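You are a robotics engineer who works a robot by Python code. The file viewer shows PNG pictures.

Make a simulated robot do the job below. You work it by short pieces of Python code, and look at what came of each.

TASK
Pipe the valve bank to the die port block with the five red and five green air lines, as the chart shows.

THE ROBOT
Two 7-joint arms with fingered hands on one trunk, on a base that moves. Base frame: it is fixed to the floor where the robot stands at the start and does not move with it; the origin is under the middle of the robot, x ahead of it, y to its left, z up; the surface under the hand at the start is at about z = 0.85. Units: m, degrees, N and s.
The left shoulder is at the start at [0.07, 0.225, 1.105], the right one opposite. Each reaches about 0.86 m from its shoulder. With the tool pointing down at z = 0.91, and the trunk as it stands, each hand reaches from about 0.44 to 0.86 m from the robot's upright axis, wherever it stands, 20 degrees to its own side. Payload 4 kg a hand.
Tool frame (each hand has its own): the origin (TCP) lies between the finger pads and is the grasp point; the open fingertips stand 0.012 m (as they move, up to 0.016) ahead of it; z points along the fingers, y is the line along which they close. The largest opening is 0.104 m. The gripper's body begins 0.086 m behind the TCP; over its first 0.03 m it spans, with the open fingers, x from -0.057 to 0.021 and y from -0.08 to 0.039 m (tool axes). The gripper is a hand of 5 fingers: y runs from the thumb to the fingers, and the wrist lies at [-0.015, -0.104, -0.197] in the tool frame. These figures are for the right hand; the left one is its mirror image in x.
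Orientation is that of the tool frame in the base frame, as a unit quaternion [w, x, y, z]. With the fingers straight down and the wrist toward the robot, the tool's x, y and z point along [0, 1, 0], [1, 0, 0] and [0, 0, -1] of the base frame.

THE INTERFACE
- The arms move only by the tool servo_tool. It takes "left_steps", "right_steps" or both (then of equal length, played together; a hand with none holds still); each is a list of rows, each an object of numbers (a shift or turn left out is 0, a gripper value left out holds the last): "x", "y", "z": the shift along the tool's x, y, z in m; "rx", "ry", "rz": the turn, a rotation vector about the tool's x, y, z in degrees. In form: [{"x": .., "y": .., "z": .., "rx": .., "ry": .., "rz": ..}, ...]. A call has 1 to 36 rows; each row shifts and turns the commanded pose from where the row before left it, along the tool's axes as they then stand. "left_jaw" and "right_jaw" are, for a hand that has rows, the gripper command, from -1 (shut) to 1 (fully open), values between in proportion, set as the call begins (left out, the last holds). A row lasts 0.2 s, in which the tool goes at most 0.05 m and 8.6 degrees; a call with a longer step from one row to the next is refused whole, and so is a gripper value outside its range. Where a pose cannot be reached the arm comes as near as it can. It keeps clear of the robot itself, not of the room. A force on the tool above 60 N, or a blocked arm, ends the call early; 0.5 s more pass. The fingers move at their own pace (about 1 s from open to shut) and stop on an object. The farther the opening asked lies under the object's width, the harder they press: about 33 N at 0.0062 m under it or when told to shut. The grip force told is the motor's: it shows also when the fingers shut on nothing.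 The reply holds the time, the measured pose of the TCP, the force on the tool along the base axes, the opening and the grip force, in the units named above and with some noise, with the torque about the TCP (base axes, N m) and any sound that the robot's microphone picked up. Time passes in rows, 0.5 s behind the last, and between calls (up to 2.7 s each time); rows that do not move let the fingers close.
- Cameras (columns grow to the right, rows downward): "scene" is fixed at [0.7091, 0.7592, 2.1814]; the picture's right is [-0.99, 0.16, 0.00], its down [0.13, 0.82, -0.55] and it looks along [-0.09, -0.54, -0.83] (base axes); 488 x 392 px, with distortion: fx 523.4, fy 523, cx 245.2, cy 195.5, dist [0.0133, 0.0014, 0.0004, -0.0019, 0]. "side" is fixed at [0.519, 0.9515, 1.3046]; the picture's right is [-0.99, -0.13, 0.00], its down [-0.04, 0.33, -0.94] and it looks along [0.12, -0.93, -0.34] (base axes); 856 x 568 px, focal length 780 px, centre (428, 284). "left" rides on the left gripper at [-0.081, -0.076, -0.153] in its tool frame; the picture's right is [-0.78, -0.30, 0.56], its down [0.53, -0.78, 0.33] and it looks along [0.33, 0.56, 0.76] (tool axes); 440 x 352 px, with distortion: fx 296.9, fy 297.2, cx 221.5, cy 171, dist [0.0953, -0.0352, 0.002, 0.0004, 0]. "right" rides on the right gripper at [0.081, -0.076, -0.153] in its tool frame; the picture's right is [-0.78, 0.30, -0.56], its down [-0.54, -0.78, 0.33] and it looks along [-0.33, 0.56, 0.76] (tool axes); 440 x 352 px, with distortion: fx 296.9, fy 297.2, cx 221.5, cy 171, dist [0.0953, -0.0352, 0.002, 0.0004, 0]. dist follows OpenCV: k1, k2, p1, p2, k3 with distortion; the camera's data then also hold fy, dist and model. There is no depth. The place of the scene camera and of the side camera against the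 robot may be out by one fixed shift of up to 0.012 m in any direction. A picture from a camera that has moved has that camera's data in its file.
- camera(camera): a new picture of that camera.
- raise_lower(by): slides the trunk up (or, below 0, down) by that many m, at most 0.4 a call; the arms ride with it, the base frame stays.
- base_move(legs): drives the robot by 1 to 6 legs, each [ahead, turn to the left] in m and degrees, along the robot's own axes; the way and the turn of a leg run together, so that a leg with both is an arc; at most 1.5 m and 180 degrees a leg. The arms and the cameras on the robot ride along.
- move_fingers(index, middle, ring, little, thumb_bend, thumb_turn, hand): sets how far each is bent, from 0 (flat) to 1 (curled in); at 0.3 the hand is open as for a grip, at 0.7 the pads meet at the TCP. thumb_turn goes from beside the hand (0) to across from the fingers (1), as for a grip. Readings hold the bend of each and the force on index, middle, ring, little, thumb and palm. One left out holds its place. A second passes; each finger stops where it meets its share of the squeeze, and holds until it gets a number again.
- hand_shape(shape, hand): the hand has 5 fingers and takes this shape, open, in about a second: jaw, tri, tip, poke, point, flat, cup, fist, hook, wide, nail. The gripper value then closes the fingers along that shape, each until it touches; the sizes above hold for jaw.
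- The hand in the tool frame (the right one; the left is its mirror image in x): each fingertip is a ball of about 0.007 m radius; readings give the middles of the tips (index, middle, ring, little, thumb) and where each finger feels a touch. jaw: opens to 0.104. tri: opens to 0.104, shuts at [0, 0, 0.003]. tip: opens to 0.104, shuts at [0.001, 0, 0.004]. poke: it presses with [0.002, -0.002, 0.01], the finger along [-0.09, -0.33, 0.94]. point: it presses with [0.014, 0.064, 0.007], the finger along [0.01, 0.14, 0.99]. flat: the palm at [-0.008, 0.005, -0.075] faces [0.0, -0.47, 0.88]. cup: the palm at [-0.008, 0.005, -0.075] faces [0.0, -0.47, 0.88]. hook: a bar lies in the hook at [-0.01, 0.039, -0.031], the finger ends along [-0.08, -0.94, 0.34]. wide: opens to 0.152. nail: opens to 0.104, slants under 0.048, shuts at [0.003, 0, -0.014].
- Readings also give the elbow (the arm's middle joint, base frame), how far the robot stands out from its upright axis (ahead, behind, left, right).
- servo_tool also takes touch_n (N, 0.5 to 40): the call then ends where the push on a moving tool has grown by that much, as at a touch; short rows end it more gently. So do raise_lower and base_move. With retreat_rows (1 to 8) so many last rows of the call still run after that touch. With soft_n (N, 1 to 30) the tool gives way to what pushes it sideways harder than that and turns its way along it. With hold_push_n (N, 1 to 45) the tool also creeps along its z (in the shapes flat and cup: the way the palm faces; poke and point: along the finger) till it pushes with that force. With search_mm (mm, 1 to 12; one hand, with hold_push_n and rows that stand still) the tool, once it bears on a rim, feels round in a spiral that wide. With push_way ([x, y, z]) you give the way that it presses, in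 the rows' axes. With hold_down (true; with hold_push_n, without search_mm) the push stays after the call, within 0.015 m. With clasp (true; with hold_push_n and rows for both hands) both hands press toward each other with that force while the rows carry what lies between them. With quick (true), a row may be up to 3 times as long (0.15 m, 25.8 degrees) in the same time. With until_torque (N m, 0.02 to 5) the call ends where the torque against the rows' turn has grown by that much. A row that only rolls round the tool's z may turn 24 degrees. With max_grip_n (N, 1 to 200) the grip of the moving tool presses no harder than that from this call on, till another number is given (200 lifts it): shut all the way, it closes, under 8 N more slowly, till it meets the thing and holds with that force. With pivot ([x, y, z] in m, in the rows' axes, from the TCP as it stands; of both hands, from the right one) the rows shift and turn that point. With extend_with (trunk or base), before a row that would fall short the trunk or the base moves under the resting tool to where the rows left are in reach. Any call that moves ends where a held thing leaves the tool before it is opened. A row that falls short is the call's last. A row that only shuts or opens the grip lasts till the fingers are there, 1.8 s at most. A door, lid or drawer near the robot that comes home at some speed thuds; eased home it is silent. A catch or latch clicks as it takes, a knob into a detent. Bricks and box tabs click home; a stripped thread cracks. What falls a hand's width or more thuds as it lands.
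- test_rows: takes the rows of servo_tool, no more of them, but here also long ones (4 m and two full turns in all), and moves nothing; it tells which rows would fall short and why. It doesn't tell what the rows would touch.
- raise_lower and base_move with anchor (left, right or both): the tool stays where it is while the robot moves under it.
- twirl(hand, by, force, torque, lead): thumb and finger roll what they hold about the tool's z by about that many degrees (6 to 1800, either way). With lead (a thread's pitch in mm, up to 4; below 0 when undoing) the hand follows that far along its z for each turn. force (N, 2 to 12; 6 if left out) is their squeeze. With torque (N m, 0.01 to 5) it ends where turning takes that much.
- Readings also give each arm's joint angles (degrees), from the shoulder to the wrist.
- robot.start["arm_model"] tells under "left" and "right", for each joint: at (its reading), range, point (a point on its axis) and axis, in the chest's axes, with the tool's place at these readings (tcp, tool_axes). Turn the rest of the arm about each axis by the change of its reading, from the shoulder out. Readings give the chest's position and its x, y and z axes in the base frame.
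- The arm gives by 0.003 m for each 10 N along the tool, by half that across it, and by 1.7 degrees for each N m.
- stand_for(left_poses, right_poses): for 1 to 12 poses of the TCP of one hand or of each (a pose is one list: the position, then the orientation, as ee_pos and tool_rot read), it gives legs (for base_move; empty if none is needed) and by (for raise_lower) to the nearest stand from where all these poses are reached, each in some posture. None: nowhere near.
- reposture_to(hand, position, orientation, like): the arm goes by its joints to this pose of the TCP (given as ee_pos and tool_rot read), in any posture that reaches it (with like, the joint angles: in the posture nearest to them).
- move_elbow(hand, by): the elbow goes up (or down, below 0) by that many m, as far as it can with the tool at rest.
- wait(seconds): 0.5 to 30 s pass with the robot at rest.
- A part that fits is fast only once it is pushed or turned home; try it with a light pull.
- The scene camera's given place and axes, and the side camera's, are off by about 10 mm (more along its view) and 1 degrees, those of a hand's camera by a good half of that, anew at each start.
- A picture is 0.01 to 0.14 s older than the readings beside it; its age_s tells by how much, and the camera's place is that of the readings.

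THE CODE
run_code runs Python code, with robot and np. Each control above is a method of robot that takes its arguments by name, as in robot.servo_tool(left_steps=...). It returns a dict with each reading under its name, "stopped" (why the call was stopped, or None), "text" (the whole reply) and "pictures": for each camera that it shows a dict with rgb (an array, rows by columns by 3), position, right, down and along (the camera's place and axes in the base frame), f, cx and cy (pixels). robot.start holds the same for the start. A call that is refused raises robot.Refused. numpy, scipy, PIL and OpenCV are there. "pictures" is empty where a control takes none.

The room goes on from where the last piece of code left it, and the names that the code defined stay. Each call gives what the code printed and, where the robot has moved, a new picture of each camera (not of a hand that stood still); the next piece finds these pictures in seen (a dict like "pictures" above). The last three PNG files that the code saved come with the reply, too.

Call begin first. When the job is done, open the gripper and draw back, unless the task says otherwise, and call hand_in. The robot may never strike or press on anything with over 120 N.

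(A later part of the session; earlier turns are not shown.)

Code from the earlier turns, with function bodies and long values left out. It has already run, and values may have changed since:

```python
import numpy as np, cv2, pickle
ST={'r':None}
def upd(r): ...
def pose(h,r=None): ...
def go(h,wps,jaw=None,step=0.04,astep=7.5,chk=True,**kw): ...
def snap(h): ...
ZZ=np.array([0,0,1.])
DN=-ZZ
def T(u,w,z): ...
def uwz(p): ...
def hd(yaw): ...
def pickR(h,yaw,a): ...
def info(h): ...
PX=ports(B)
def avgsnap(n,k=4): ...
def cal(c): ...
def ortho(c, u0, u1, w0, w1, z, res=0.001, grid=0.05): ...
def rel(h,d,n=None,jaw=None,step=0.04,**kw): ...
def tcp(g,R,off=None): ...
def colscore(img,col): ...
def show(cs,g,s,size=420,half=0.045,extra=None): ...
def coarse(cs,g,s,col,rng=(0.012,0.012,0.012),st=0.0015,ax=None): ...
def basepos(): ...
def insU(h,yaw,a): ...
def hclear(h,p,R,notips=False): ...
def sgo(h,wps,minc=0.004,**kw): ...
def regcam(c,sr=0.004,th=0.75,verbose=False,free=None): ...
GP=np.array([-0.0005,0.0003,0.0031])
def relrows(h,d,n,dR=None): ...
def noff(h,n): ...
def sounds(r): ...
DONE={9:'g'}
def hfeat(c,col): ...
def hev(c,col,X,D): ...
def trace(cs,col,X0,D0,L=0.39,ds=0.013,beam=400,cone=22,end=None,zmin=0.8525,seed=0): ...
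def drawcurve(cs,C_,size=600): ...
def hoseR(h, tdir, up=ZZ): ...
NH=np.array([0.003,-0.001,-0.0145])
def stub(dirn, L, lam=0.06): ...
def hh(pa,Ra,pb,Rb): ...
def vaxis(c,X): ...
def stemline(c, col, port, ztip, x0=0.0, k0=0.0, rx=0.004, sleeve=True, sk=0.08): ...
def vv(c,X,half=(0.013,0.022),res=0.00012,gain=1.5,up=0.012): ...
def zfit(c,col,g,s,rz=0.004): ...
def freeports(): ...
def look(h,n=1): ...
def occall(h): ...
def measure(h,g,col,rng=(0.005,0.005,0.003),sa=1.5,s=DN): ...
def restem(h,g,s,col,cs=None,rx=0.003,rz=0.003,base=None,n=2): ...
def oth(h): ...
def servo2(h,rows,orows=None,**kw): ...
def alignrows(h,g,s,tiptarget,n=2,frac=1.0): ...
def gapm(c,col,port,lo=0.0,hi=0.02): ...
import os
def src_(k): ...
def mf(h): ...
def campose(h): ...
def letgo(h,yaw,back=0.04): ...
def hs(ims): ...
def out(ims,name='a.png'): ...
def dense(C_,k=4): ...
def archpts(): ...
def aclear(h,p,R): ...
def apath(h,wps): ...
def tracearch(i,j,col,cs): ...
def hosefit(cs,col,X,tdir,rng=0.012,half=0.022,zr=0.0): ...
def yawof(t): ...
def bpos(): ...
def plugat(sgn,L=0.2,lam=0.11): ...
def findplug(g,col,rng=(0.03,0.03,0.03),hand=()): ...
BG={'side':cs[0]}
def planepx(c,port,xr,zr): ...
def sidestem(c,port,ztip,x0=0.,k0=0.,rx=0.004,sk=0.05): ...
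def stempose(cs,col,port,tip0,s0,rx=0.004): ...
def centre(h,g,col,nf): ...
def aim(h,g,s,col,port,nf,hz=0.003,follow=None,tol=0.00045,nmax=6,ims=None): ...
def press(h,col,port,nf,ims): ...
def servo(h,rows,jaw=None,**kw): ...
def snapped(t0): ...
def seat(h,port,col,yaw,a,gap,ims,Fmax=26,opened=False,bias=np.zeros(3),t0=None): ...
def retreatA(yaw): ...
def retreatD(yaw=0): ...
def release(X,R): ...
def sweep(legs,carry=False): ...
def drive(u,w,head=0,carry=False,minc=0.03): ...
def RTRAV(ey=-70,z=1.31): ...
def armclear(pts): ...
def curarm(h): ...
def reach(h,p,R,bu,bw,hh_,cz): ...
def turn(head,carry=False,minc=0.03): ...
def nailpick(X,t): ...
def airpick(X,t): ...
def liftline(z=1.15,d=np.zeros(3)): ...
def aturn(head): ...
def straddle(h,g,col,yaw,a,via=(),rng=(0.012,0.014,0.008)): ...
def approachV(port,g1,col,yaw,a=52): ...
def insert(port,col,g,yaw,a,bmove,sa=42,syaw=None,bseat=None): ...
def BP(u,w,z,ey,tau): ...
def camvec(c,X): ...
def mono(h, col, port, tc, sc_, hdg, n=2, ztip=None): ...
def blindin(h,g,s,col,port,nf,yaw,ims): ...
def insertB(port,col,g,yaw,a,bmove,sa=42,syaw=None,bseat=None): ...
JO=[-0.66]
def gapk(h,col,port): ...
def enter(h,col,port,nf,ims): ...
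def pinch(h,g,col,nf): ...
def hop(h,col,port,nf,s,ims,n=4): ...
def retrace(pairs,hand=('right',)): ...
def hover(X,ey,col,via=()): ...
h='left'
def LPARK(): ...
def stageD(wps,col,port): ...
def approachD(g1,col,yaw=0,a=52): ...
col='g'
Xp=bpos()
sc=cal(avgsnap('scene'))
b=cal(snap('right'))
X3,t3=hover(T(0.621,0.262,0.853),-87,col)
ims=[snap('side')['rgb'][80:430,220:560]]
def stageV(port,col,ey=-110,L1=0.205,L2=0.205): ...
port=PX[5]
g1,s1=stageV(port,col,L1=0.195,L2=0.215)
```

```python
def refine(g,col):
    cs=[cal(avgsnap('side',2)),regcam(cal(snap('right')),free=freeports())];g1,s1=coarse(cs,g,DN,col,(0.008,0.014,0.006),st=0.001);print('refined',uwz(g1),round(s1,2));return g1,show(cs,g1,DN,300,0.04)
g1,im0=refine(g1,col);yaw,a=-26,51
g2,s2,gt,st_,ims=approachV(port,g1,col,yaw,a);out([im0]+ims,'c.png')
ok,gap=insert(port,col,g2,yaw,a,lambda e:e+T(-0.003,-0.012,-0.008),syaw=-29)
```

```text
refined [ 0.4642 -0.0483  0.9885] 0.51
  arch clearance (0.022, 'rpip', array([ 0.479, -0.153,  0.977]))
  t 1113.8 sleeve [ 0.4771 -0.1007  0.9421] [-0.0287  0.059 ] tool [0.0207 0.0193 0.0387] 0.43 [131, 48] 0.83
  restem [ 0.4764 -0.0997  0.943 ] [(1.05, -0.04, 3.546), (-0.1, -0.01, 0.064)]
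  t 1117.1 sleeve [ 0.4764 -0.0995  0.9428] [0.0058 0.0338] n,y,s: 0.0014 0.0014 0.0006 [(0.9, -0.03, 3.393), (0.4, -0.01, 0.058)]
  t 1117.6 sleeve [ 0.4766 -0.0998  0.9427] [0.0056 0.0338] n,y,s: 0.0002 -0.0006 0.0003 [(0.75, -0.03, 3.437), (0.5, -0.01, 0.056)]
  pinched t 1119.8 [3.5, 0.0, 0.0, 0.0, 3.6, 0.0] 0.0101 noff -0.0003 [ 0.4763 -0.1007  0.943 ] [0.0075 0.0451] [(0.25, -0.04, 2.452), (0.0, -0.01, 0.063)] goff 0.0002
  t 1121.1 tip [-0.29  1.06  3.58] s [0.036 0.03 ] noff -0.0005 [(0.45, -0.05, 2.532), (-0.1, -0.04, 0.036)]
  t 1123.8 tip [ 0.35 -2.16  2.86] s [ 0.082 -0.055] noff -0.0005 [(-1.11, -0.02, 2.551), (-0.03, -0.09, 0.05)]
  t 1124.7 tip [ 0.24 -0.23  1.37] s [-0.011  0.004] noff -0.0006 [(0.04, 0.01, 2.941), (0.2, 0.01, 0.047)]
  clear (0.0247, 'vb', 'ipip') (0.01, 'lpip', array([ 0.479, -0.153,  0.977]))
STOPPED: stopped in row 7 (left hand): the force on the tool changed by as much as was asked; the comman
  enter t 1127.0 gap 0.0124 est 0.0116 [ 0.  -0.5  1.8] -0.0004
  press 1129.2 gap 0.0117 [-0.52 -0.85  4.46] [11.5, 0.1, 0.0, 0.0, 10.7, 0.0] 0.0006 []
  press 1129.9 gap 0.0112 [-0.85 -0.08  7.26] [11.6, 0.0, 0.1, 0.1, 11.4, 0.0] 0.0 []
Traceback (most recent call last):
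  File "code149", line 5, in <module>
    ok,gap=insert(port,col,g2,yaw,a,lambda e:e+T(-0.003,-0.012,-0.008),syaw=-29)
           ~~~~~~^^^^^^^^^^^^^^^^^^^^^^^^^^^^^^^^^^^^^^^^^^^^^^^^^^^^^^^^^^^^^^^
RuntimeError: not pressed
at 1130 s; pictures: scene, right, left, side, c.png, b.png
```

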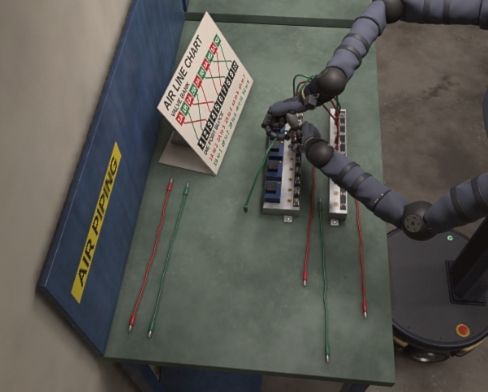

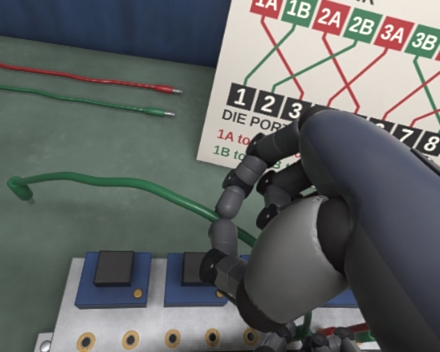

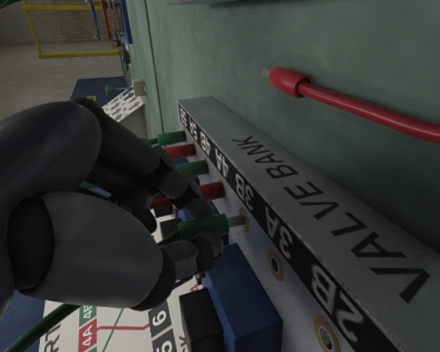

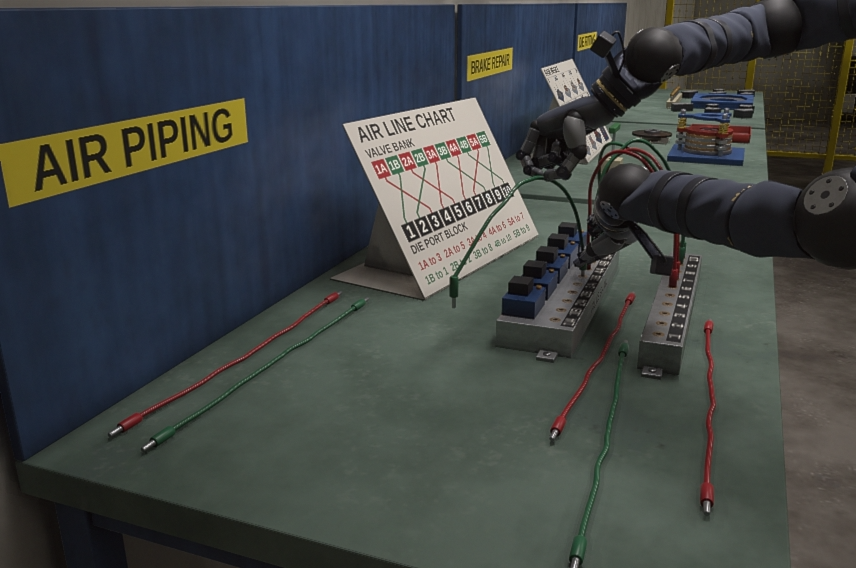

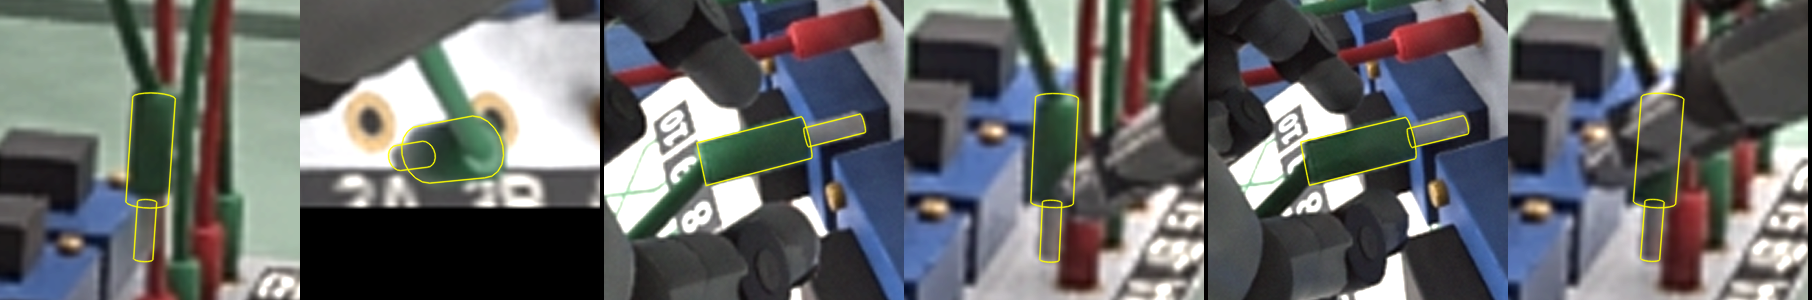

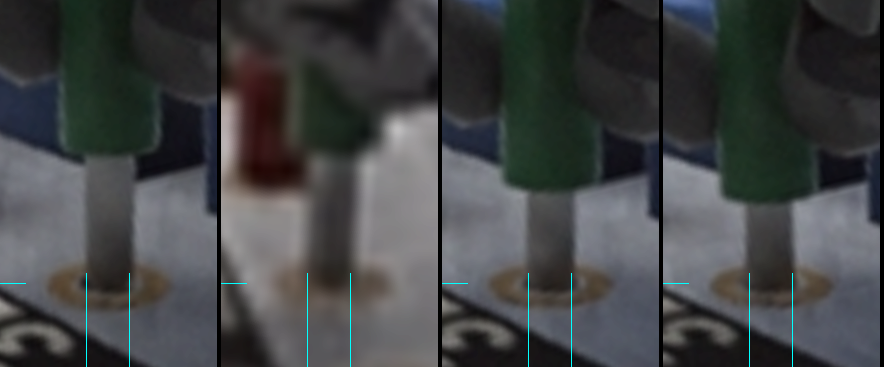

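```python
nf=insU(h,yaw,a).T@hd(yaw);cs=look(h,4);print(mf(h),noff(h,nf),ST['r']['left_torque']);p,R=pose(h);print('a now',np.degrees(np.arccos(-R[2,2])))
tip,s_,q=stempose(cs,col,port,port+[0,0,-0.005],DN,0.002);print(np.round(uwz(tip-port)*1e3,2),uwz(s_),q)
out([vv(c,port,half=(0.016,0.03),up=0.018,res=0.0001) for c in cs],'d.png')
```

```text
[-0.85 -0.08  7.26] 0.0 [-0.01, 0.04, 0.0]
a now 46.83855968044018
[ 0.55 -0.84 -5.  ] [ 0.0039  0.0225 -0.9997] [(-0.1, -0.02, 3.504), (0.4, 0.0, 0.024)]
at 1130 s; pictures: d.png
```

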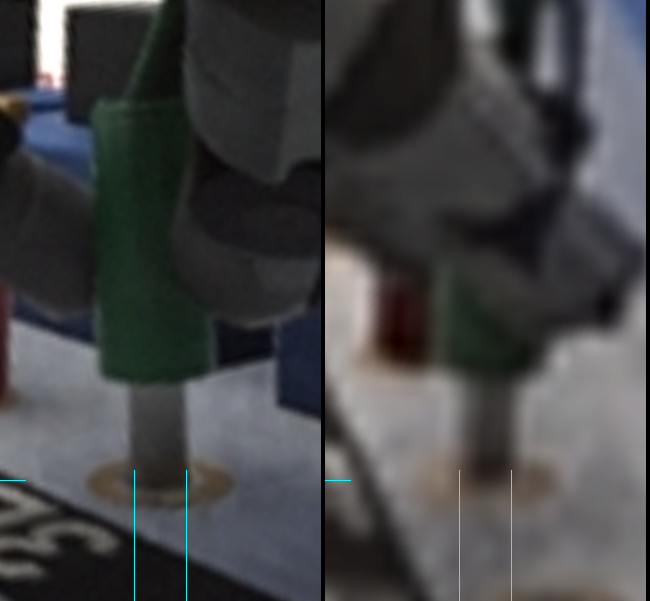

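```python
r=servo(h,relrows(h,T(-0.0007,0.0015,0.0),1)+[{}]*2);gap,est,c=gapk(h,col,port);print(gap,est,uwz(mf(h)));ims=[vv(c,port)]
for i in range(3):
    if gap<0.0078 or mf(h)[2]>10: break
    F=mf(h);r=servo(h,relrows(h,np.array([F[0],F[1],0])*0.0002+[0,0,-0.002],1)+[{}]*2);gap,est,c=gapk(h,col,port);print(gap,est,uwz(mf(h)),r['left_finger forces'],noff(h,nf));ims.append(vv(c,port))
out(ims,'d.png')
if gap<0.009:
    ims=[];ok,gap=seat(h,port,col,-29,42,gap,ims);out(ims,'e.png')
```

```text
0.007268709263151941 0.006076444305255618 [-0.293  -0.9793  4.3   ]
  shoulder err [ 0.7 -0.1  0. ] shut [1.3, 0.0, 0.0, 0.0, 0.1, 0.1] 0.0 [-0.15  0.69  1.25] noff None
   1137.1 [-1.1 -0.8 39.8] gap 0.0072 [-0.3  0.6  8.3] [2.6, 0.0, 0.1, 0.0, 0.7, 0.0] 0.0 []
   1138.2 [-1.7 -1.2 38. ] gap 0.0057 [-0.7  1.4 12.6] [4.2, 0.0, 0.1, 0.0, 1.3, 0.0] 0.0 []
   1139.3 [-1.5 -1.3 37.5] gap 0.0056 [-1.3  1.  14.6] [5.1, 0.0, 0.0, 0.0, 1.4, 0.0] 0.0 []
   1140.1 [-2.4 -0.  32.9] gap 0.0013 [-0.9  1.7 14.4] [5.5, 0.0, 0.1, 0.0, 1.0, 0.0] 0.0 ['heard: snap']
  seat True gap 0.0013
at 1144 s; pictures: scene, left, side, d.png, e.png
```

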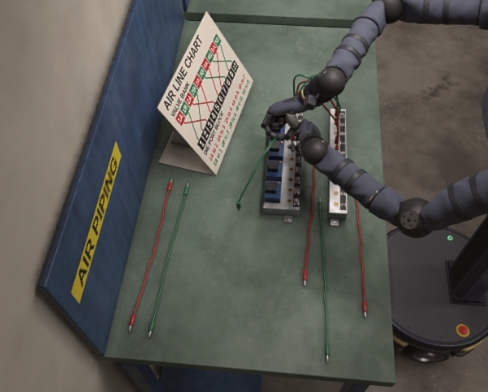

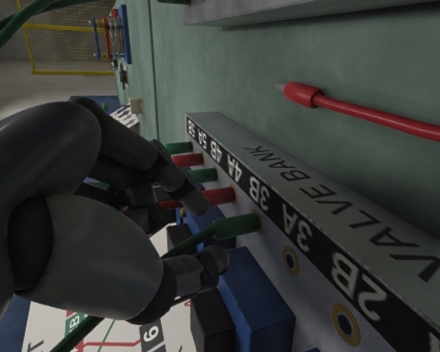

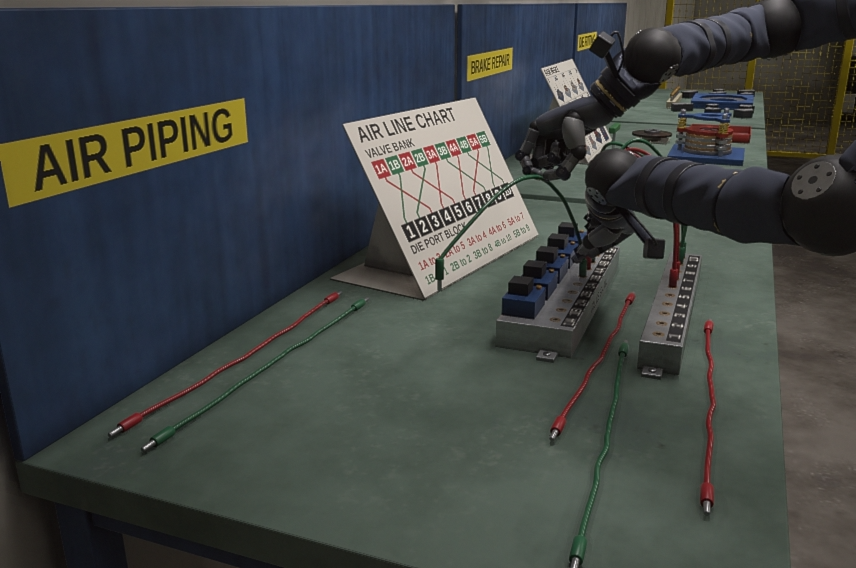

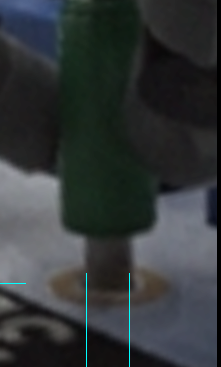

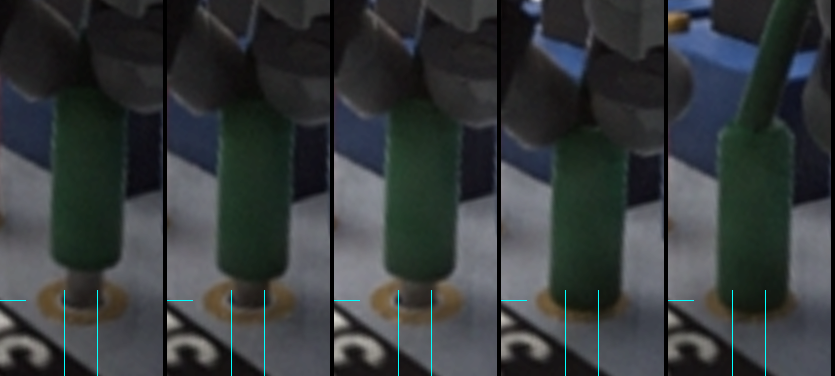

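```python
DONE[5]='g';retreatA(-29);BG['side']=cal(avgsnap('side',4));port=PX[17];print(uwz(bpos()))
def stageD(wps,col,port,L=0.205):
    print(apath('right',wps));sgo('right',wps,step=0.008,astep=3,touch_n=5);upd(robot.wait(seconds=2.5))
    g0=plugat(1,L,0.125);g1,s1,cs=findplug(g0,col,(0.03,0.05,0.03));print('B',uwz(bpos()),mf('right'),uwz(g0),uwz(g1),round(s1,2),'rel port',uwz(g1-port),'chord %.3f'%np.linalg.norm(g1+ZZ*0.014-bpos()));out([show(cs,g1,DN,400,0.12)],'d.png');return g1
g1=stageD([BP(0.48,-0.07,1.092,-50,25),BP(0.455,-0.11,1.099,-5,25),BP(0.447,-0.13,1.099,24,20)],col,port,0.215)
```

```text
[ 0.5248 -0.0132  1.066 ]
(-0.005, 'ttip', array([ 0.446, -0.148,  1.079]))
B [ 0.4469 -0.1316  1.0999] [ 0.02  0.23 -1.77] [ 0.2816 -0.205   0.9962] [ 0.2641 -0.205   1.0112] 1.07 rel port [-0.0772 -0.0211  0.1209] chord 0.211
at 1163 s; pictures: scene, right, left, side, d.png
```

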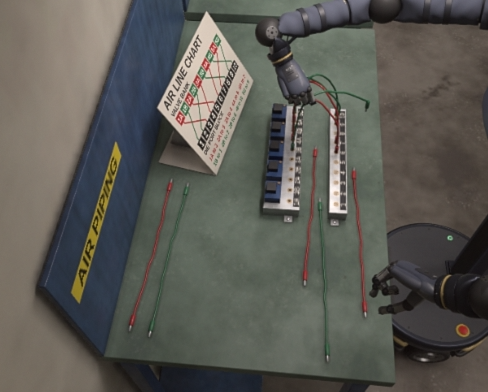

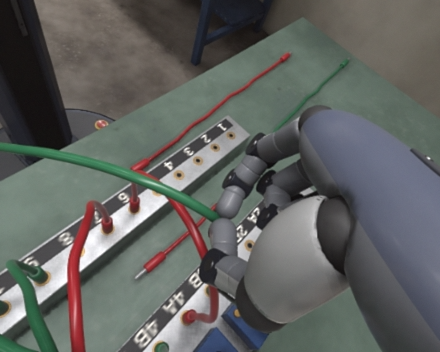

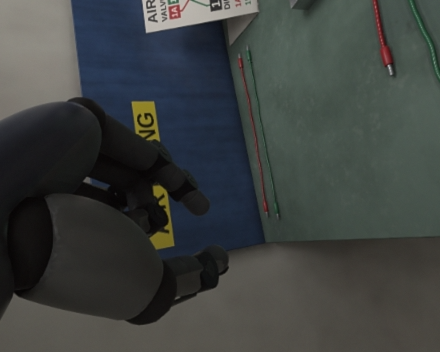

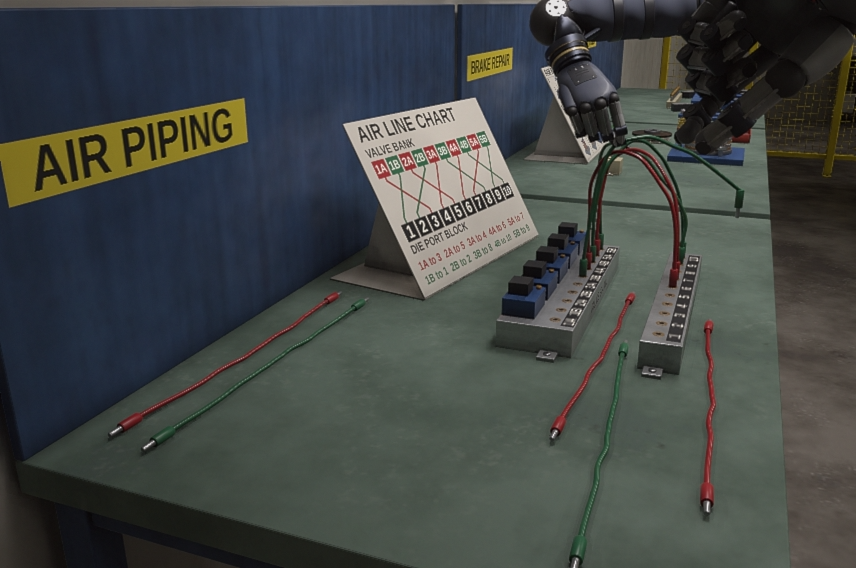

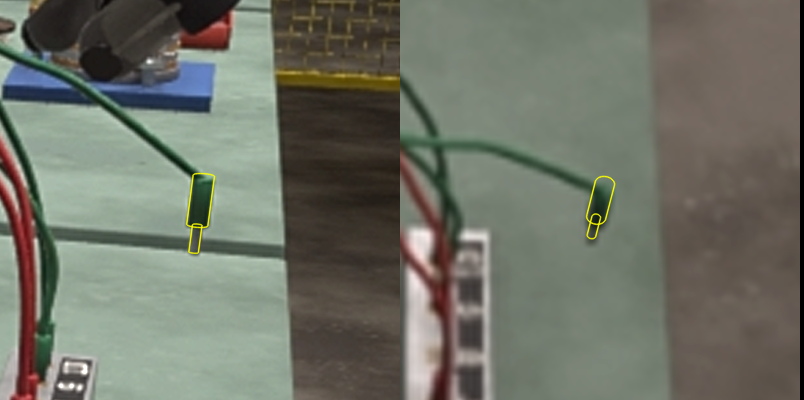

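```python
g1=stageD([BP(0.455,-0.128,1.088,23,-5)],col,port,0.218)
for yaw in(0,5):
    a=52;R=insU('left',yaw,a);print(yaw,aclear(h,port+[0,0,0.02]-R@GP,R),aclear(h,port+[0,0,0.04]-insU(h,yaw,42)@GP,insU(h,yaw,42)))
```

```text
(-0.006, 'ttip', array([ 0.449, -0.149,  1.078]))
B [ 0.4533 -0.1269  1.0861] [-0.09  0.07  0.91] [ 0.3132 -0.187   0.9284] [ 0.2922 -0.203   0.9604] 0.93 rel port [-0.0491 -0.019   0.07  ] chord 0.210
0 (0.001, 'rpip', array([ 0.339, -0.226,  0.952])) (0.001, 'rpip', array([ 0.342, -0.227,  0.971]))
5 (0.0, 'rpip', array([ 0.339, -0.226,  0.952])) (0.001, 'mpip', array([ 0.34 , -0.226,  0.958]))
at 1169 s; pictures: scene, right, side, d.png
```

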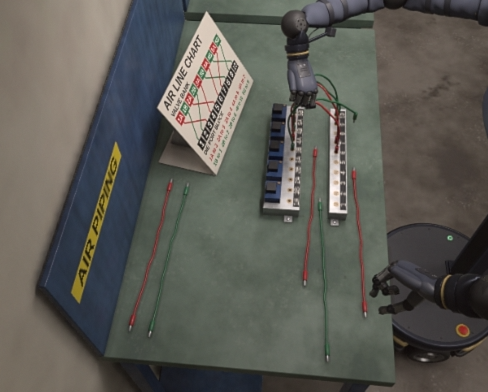

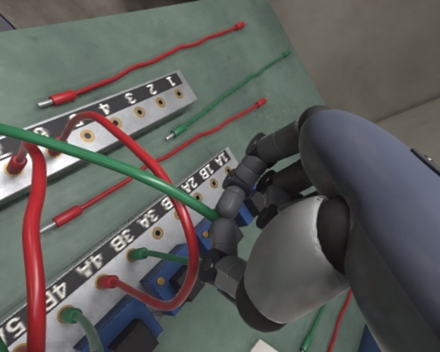

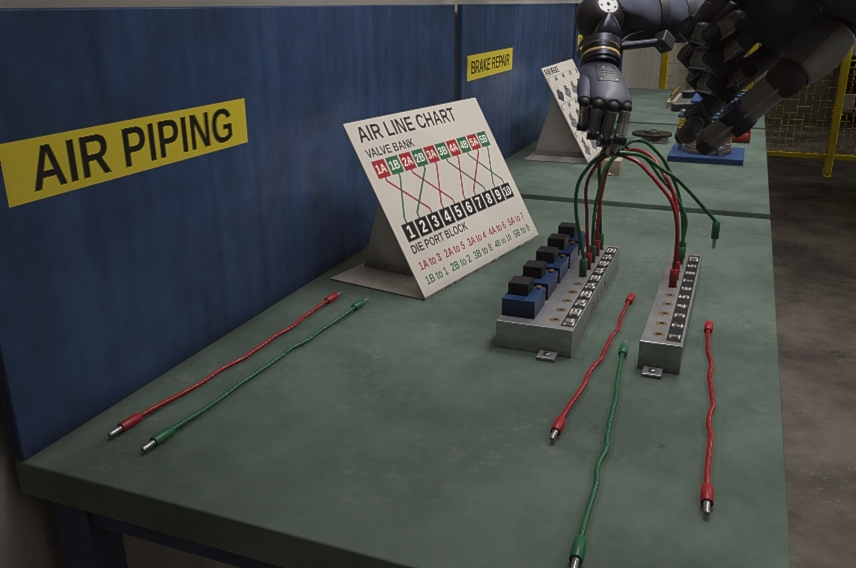

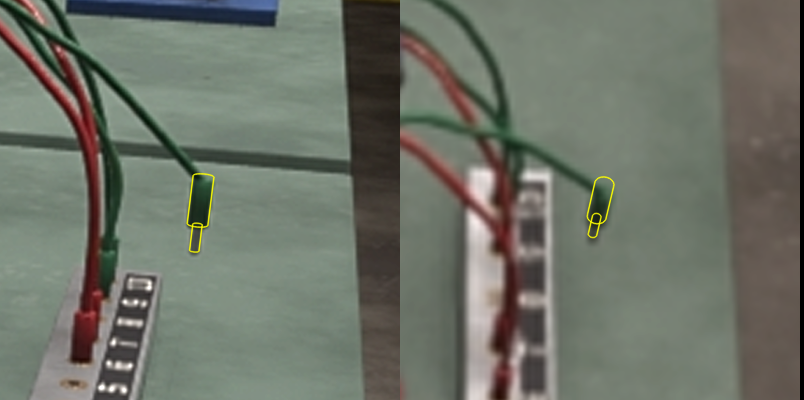

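```python
yaw,a=1,56;R=insU('left',yaw,a);print(aclear(h,port+[0,0,0.02]-R@GP,R),hclear(h,port+[0,0,0.018]-R@GP,R,True));JO[0]=-0.68
g2,s2,gt,st_,ims=approachD(g1,col,yaw,a);out(ims,'c.png');info('left')
```

```text
(0.001, 'rpip', array([ 0.339, -0.226,  0.949])) (0.0227, 'die', 'ipip')
  arch clearance (0.037, 'itip', array([ 0.34 , -0.226,  0.958]))
  t 1177.8 sleeve [ 0.2905 -0.1955  0.9602] [-0.0008 -0.0261] tool [0.0177 0.0102 0.0383] 0.35 [118, 57] 0.99
  restem [ 0.2904 -0.1953  0.9609] [(0.15, 0.0, 3.54), (-0.1, 0.0, 0.027)]
  t 1180.9 sleeve [ 0.2909 -0.1958  0.9632] [-0. -0.] n,y,s: 0.0004 0.0013 -0.0021 [(-0.2, 0.0, 3.825), (0.5, 0.0, 0.085)]
  t 1181.5 sleeve [ 0.2906 -0.1953  0.9598] [ 0.031  -0.0126] n,y,s: 0.0005 -0.0007 0.0033 [(0.3, 0.0, 3.852), (0.6, -0.04, 0.03)]
  t 1182.7 sleeve [ 0.2908 -0.1954  0.9612] [0.0008 0.0099] n,y,s: -0.0007 0.0005 -0.0010 [(0.25, -0.01, 3.949), (0.2, 0.0, 0.032)]
left uwz [ 0.29   -0.194   0.9624] q [15.1, -1.3, -70.4, 98.2, -22.8, -50.8, -26.7] elb [0.0391 0.1985 1.0289] F [-0.3, -0.3, -0.8] w 0.0251 ff [0.0, 0.0, 0.0, 0.0, 0.1, 0.0] chest [-0.1216  0.0014  1.3441]
at 1183 s; pictures: scene, left, side, c.png
```

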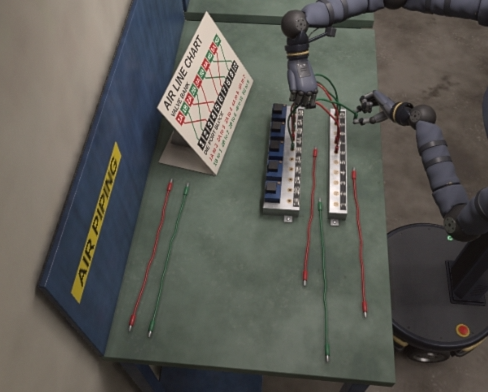

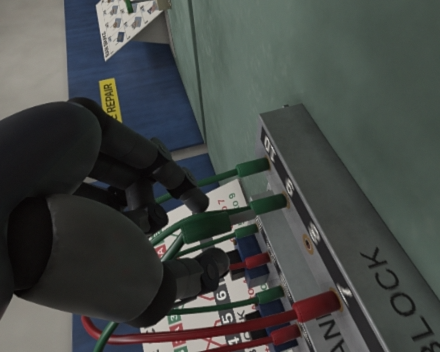

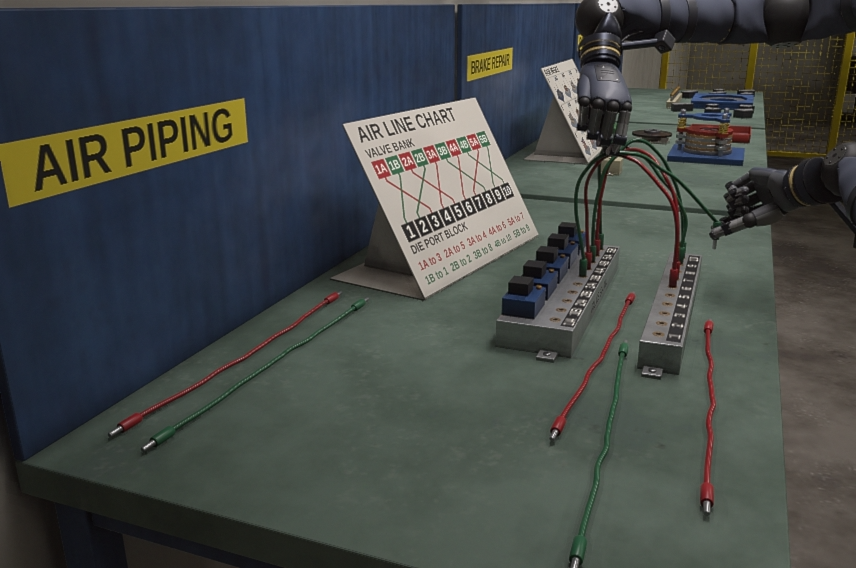

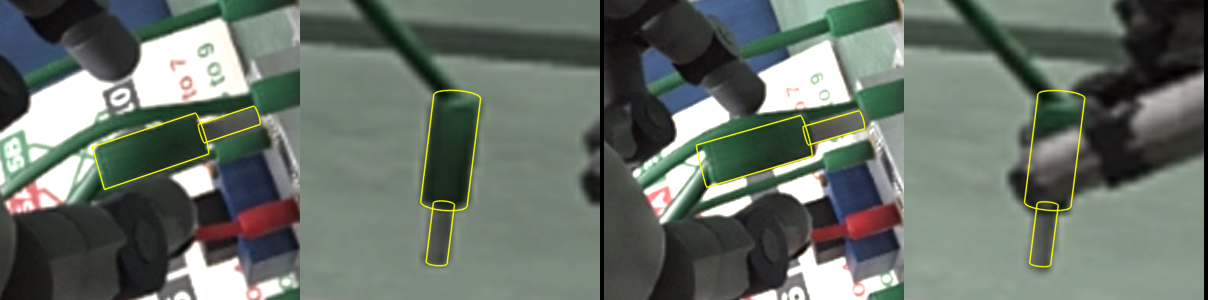

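```python
ok,gap=insertB(port,col,g2,yaw,a,lambda e:T(-0.022,-0.009,-0.001),bseat=T(-0.003,0,0),sa=45)
```

```text
pinched t 1185.0 [3.9, 0.0, 0.0, 0.0, 3.9, 0.0] 0.0112 noff 0.0002 [ 0.2899 -0.195   0.9609] [0.0047 0.059 ] [(1.7, -0.06, 3.558), (-0.7, -0.0, 0.029)] goff 0.0006
  t 1187.0 tip [0.99 0.32 5.03] s [0.002 0.032] noff 0.0004 [(0.7, -0.03, 3.364), (1.0, -0.0, 0.047)]
  clear (0.0244, 'die', 'ipip') (0.008, 'rpip', array([ 0.34 , -0.227,  0.965]))
  ref [-7.01  0.16  4.99] [0.02 0.   0.  ]
  t 1187.6 mono [ 1.05 -0.43  2.87] 0.5
  t 1188.1 mono [-0.79  0.15  2.93] 0.45
  t 1188.6 mono [-0.46  0.67  2.75] 0.45
  t 1189.2 mono [-1.55 -1.84  2.46] -1.05
STOPPED: stopped in row 5 (left hand): the force on the tool changed by as much as was asked; the comman
  enter t 1190.7 gap 0.0155 est 0.0172 [-0.1  0.3  1.2] -0.0005
  miss [-1.98 -2.07  0.  ] lat -2.69 ray -0.99 -> try -0.00 -0.9 noff -0.0005
STOPPED: stopped in row 6 (left hand): the force on the tool changed by as much as was asked; the comman
  enter t 1193.2 gap 0.0146 est 0.0153 [-0.7  0.2  1.3] -0.0
  miss [0.8  0.59 0.  ] lat 0.87 ray 0.50 -> try -0.00 0.05 noff -0.0
STOPPED: stopped in row 5 (left hand): the force on the tool changed by as much as was asked; the comman
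  enter t 1195.2 gap 0.0150 est 0.0160 [-0.2  0.5  2. ] 0.0001
  miss [0.46 0.63 0.  ] lat 0.76 ray 0.17 -> try -0.00 0.65 noff 0.0001
STOPPED: stopped in row 5 (left hand): the force on the tool changed by as much as was asked; the comman
  enter t 1197.3 gap 0.0153 est 0.0162 [-1.   0.7  1.5] -0.0007
  miss [ 0.32 -0.86  0.  ] lat -0.66 ray 0.64 -> try -0.00 -0.2 noff -0.0007
STOPPED: stopped in row 5 (left hand): the force on the tool changed by as much as was asked; the comman
  enter t 1199.6 gap 0.0150 est 0.0159 [-0.8  0.2  0.7] 0.0001
  miss [-0.03  0.32  0.  ] lat 0.28 ray -0.16 -> try 1.00 0.4 noff 0.0001
STOPPED: stopped in row 5 (left hand): the force on the tool changed by as much as was asked; the comman
  enter t 1201.9 gap 0.0160 est 0.0169 [-0.5 -0.4  1. ] -0.0004
  miss [ 0.97 -0.71  0.  ] lat -0.26 ray 1.18 -> try -1.20 0.85 noff -0.0004
STOPPED: stopped in row 8 (left hand): the force on the tool changed by as much as was asked; the comman
  enter t 1204.5 gap 0.0109 est 0.0120 [-0.4 -0.7  1.8] 0.0
  press 1206.1 gap 0.0107 [-0.14 -0.91  4.56] [12.4, 0.1, 0.1, 0.1, 12.1, 0.0] 0.0006 []
  press 1206.9 gap 0.0081 [ 0.9  -0.73  6.23] [12.5, 0.0, 0.0, 0.0, 11.7, 0.0] 0.0007 []
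  press 1207.5 gap 0.0060 [ 0.78 -0.55  6.83] [12.2, 0.0, 0.1, 0.0, 12.3, 0.0] 0.0001 []
  shoulder err [-0.4  0.3  0. ] shut [1.6, 0.0, 0.0, 0.0, 1.1, 0.0] 0.0 [-0.2   0.23  1.29] noff -0.0001
   1214.7 [-0.3 -1.2 37.8] gap 0.0058 [-0.1 -0.   8.3] [2.5, 0.1, 0.0, 0.0, 2.6, 0.1] 0.0 []
   1215.5 [-0.6 -1.4 36. ] gap 0.0048 [ 0.5  0.6 12.9] [4.0, 0.0, 0.1, 0.0, 3.9, 0.0] 0.0 []
   1216.1 [-0.8 -0.9 32.2] gap 0.0010 [-0.3  0.6 10.7] [3.9, 0.1, 0.0, 0.1, 2.9, 0.0] 0.0 ['heard: snap']
  seat True gap -0.0007
at 1219 s; pictures: scene, right, left, side, b.png, a.png
```

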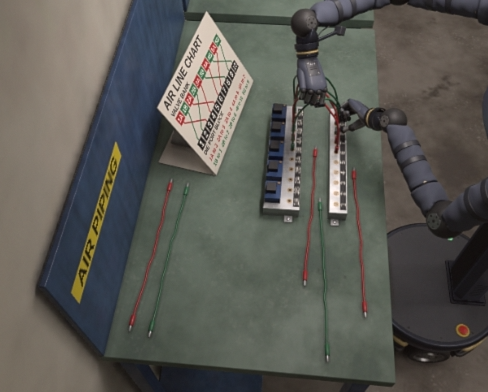

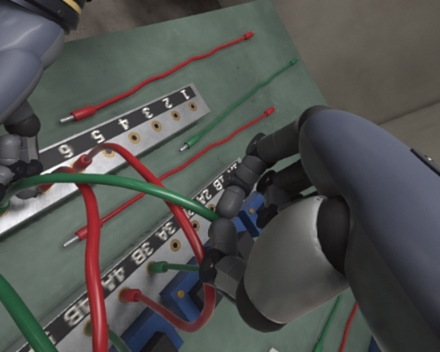

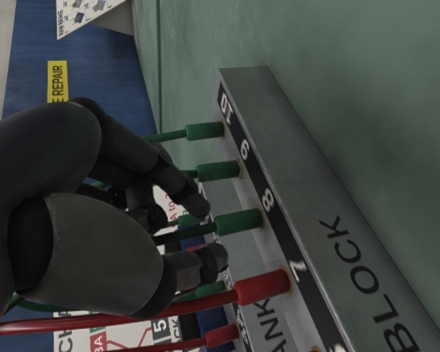

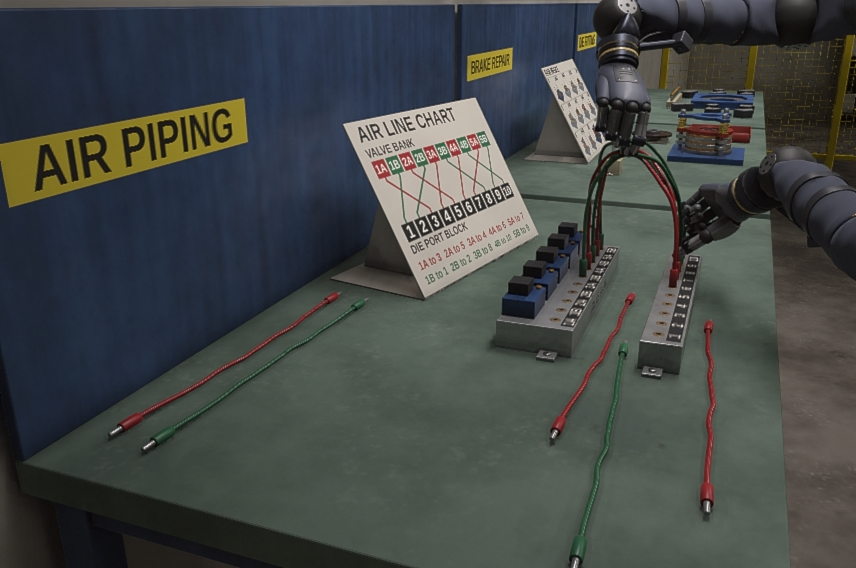

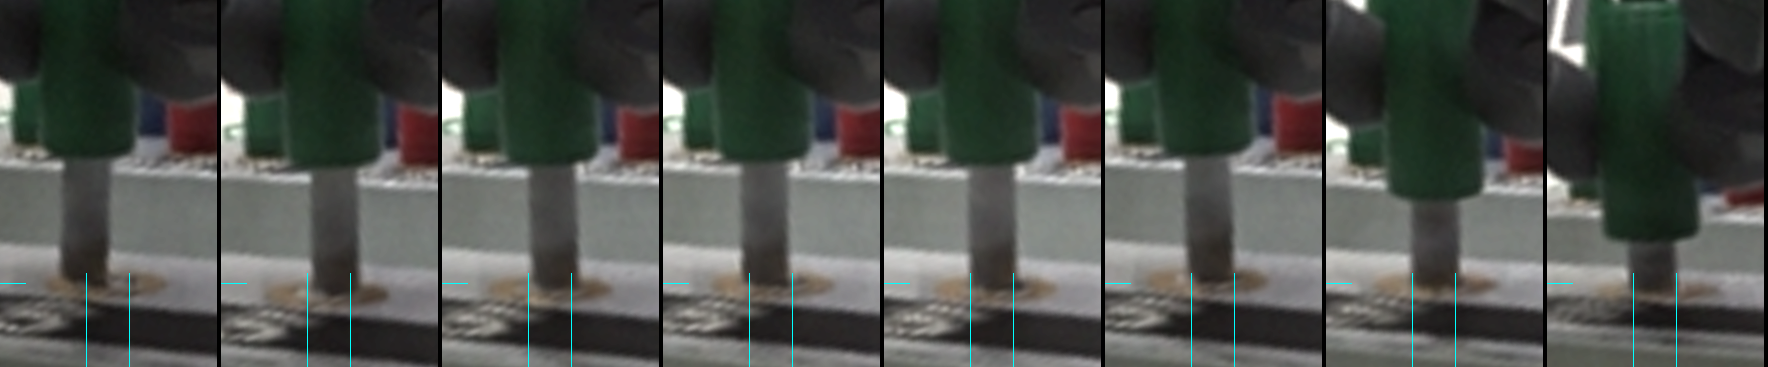

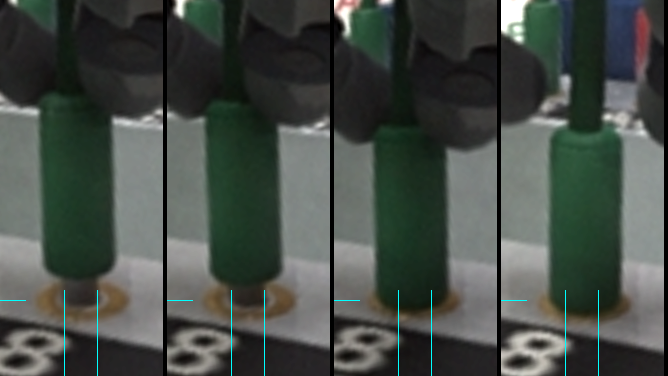

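```python
DONE[17]='g';JO[0]=-0.6
rel('left',T(-0.045,0.0,0.006),n=4);p,R=pose('left');sgo('left',[(p+T(-0.015,0.11,0.05),R),LPARK()],step=0.035)
def release2():
    r=servo('right',[{}]*4,jaw=-0.68,max_grip_n=200);r=rel('right',[0,0,0.03],n=5,touch_n=3);r=rel('right',[0,0,0.08],step=0.02);print(mf('right'),sounds(r))
R=pickR('right',23,90);go('right',[(tcp(bpos()+T(0,-0.006,0.002),R,NH),R)],step=0.008,astep=4,touch_n=6);release2()
upd(robot.wait(seconds=1));retrace([(5,17,'g'),(6,15,'r')]);os.rename('a.png','f.png')
sgo('right',[RTRAV(-60,1.25)]);turn(25);col='r'
X3,t3=hover(T(0.272,0.161,0.853),-87,col);R=pickR('right',-87,90);print(hclear('right',tcp(X3,R),R,True))
```

```text
NOT REACHABLE: left hand would fall short: row 5, 6, 7 (row 5: joint 4 at its end (1 is at the shoulder); short by 0.05 m and 2.0 degrees; another posture of the arm reaches the last pose; with extend_with the robot looks for a place from which the rows are in reach)
left fingertips at the last pose, as now bent (base frame): [[0.416, 0.402, 1.209], [0.387, 0.415, 1.253], [0.393, 0.419, 1.271], [0.398, 0.421, 1.283], [0.409, 0.433, 1.209]]
Traceback (most recent call last):
  File "code156", line 2, in <module>
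    rel('left',T(-0.045,0.0,0.006),n=4);p,R=pose('left');sgo('left',[(p+T(-0.015,0.11,0.05),R),LPARK()],step=0.035)
                                                         ~~~^^^^^^^^^^^^^^^^^^^^^^^^^^^^^^^^^^^^^^^^^^^^^^^^^^^^^^^
RuntimeError: reach
at 1220 s; pictures: scene, left, side
```

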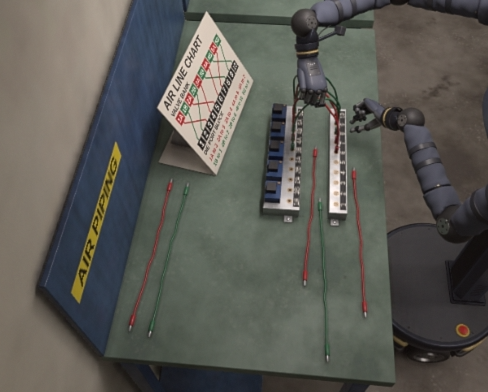

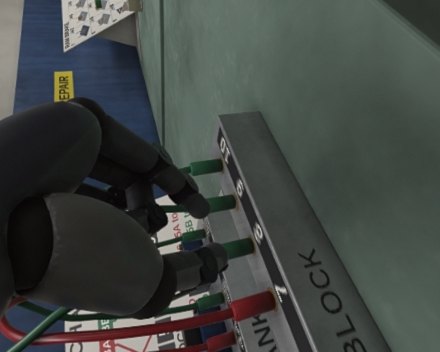

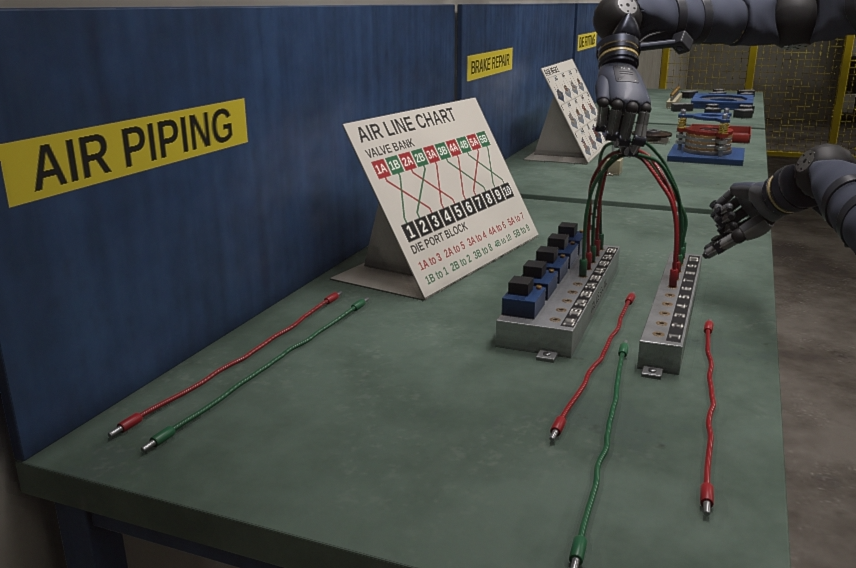

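```python
def parkL(first):
    b,_=basepos();p,R=pose('left');wps=[(p+first,R),(T(b[0]+0.48,max(b[1]+0.27,uwz(p+first)[1]+0.10),1.08),insU('left',5,42)),LPARK()];print('  park',apath('left',wps));sgo('left',wps,step=0.035)
def retreatD(yaw=0): rel('left',-0.04*hd(yaw)+T(0,0.002,0.007),n=3);parkL(T(0,0.12,0.04))
def retreatA(yaw): rel('left',-0.035*hd(yaw)+T(0,0.004,0.006),n=3);parkL(T(-0.03,0.12,0.03))
parkL(T(-0.005,0.15,0.04))
def release2():
    r=servo('right',[{}]*4,jaw=-0.68,max_grip_n=200);r=rel('right',[0,0,0.03],n=5,touch_n=3);r=rel('right',[0,0,0.08],step=0.02);print(mf('right'),sounds(r))
R=pickR('right',23,90);go('right',[(tcp(bpos()+T(0,-0.006,0.002),R,NH),R)],step=0.008,astep=4,touch_n=6);release2()
upd(robot.wait(seconds=1));retrace([(5,17,'g'),(6,15,'r')]);os.rename('a.png','f.png')
sgo('right',[RTRAV(-60,1.25)]);turn(25);col='r'
X3,t3=hover(T(0.272,0.161,0.853),-87,col);R=pickR('right',-87,90);print(hclear('right',tcp(X3,R),R,True))
```

```text
park (0.035, 'ttip', array([ 0.343, -0.152,  0.933]))
[-0.1 -0.6  0.2] []
5 17 1.76 apex [ 0.417 -0.143  1.08 ]
6 15 2.63 apex [ 0.425 -0.156  1.078]
turn (0.179, 'arch') (array([-0.1244,  0.0053]), 24.321198097592593) None []
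(0.215, 'lpip', array([ 0.341, -0.108,  0.918]))
arm clearance 0.084
both [0.2675 0.1608 0.8515] -85.0 0.8 | flat [0.2669 0.1607 0.853 ] -85.0 0.75
(0.002, 'table', 'mpip')
at 1241 s; pictures: scene, right, left, side, f.png, a.png
```

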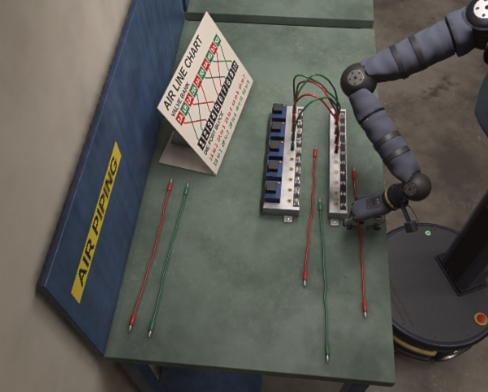

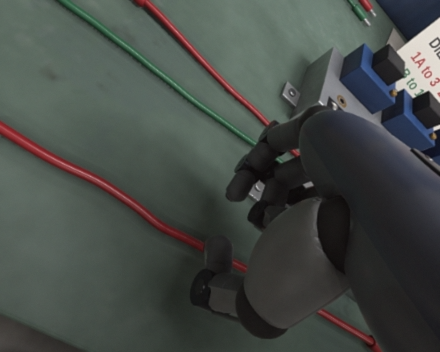

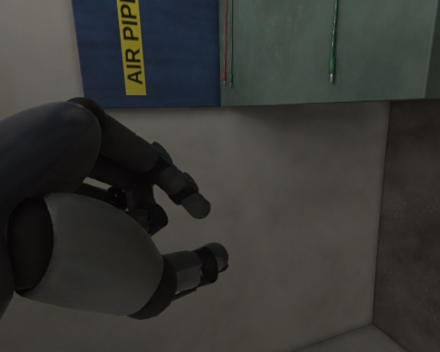

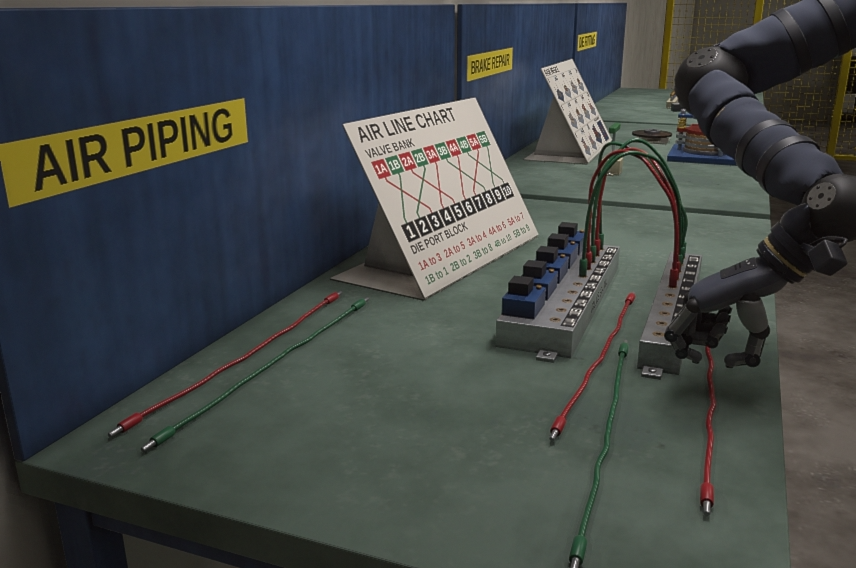

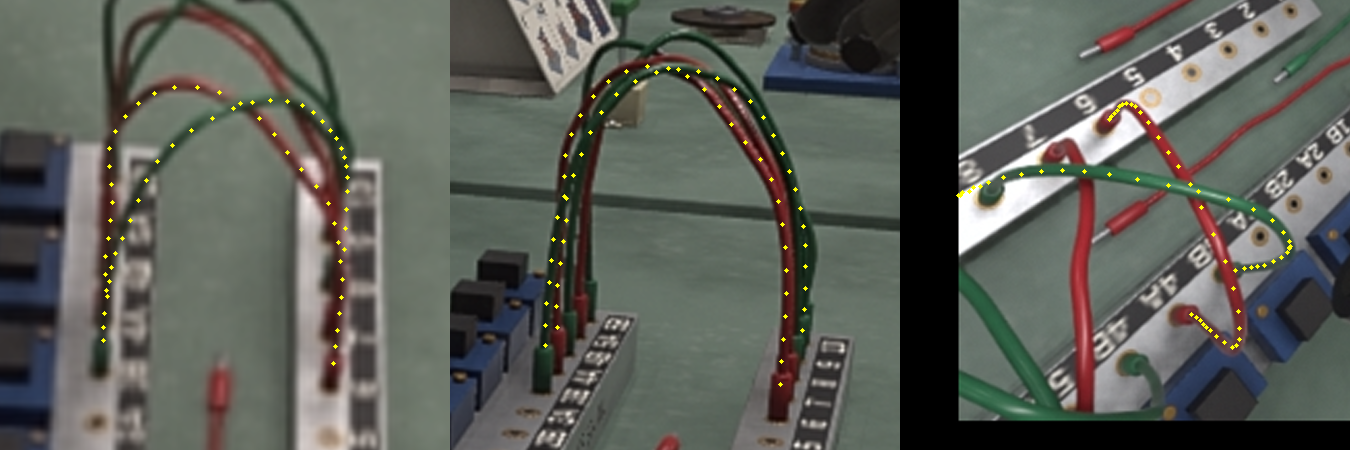

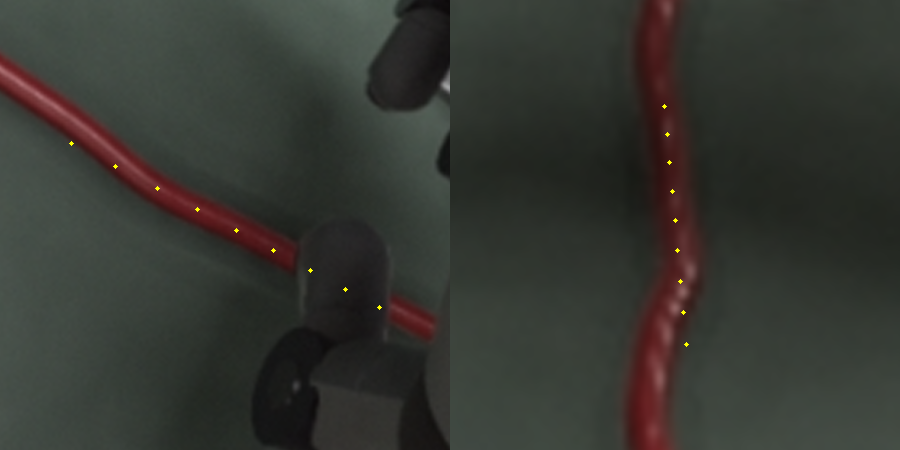

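```python
nailpick(X3,t3);os.rename('a.png','f.png');r=rel('right',[0,0,0.06],step=0.012)
c=snap('right');held=(colscore(c['rgb'],col)[185:215,150:205]>0.3).mean();print('held',held)
if held>0.08:
    r=rel('right',T(0.02,0,1.15-bpos()[2]),step=0.014)
    sgo('right',[BP(0.50,0.20,1.17,-85,5)],step=0.012,astep=3);aturn(0)
    port=PX[4];g1,s1=stageV(port,col)
```

```text
STOPPED: stopped in row 7 (right hand): the force on the tool changed by as much as was asked; the comma
down [0.2679 0.1615 0.858 ] [0.11 0.04 1.79]
0.0 [ 0.33 -0.16  0.41] []
held 0.3472727272727273
aturn (array([-0.1183, -0.001 ]), 0.3211980975925943) None [] [0.5005 0.203  1.1683] 0.254
(0.189, 'lpip', array([ 0.456, -0.123,  1.057]))
1 [0.5749 0.2629 1.0613] [0.5939 0.2634 1.0708] 1.34 [ 0.0782  0.165  -0.0823] chord 0.195
-1 [ 0.4765 -0.0106  0.9759] [ 0.459  -0.0141  0.9909] 1.22 [-0.0567 -0.1125 -0.1623] chord 0.195
at 1273 s; pictures: scene, right, left, side, f.png, d.png
```

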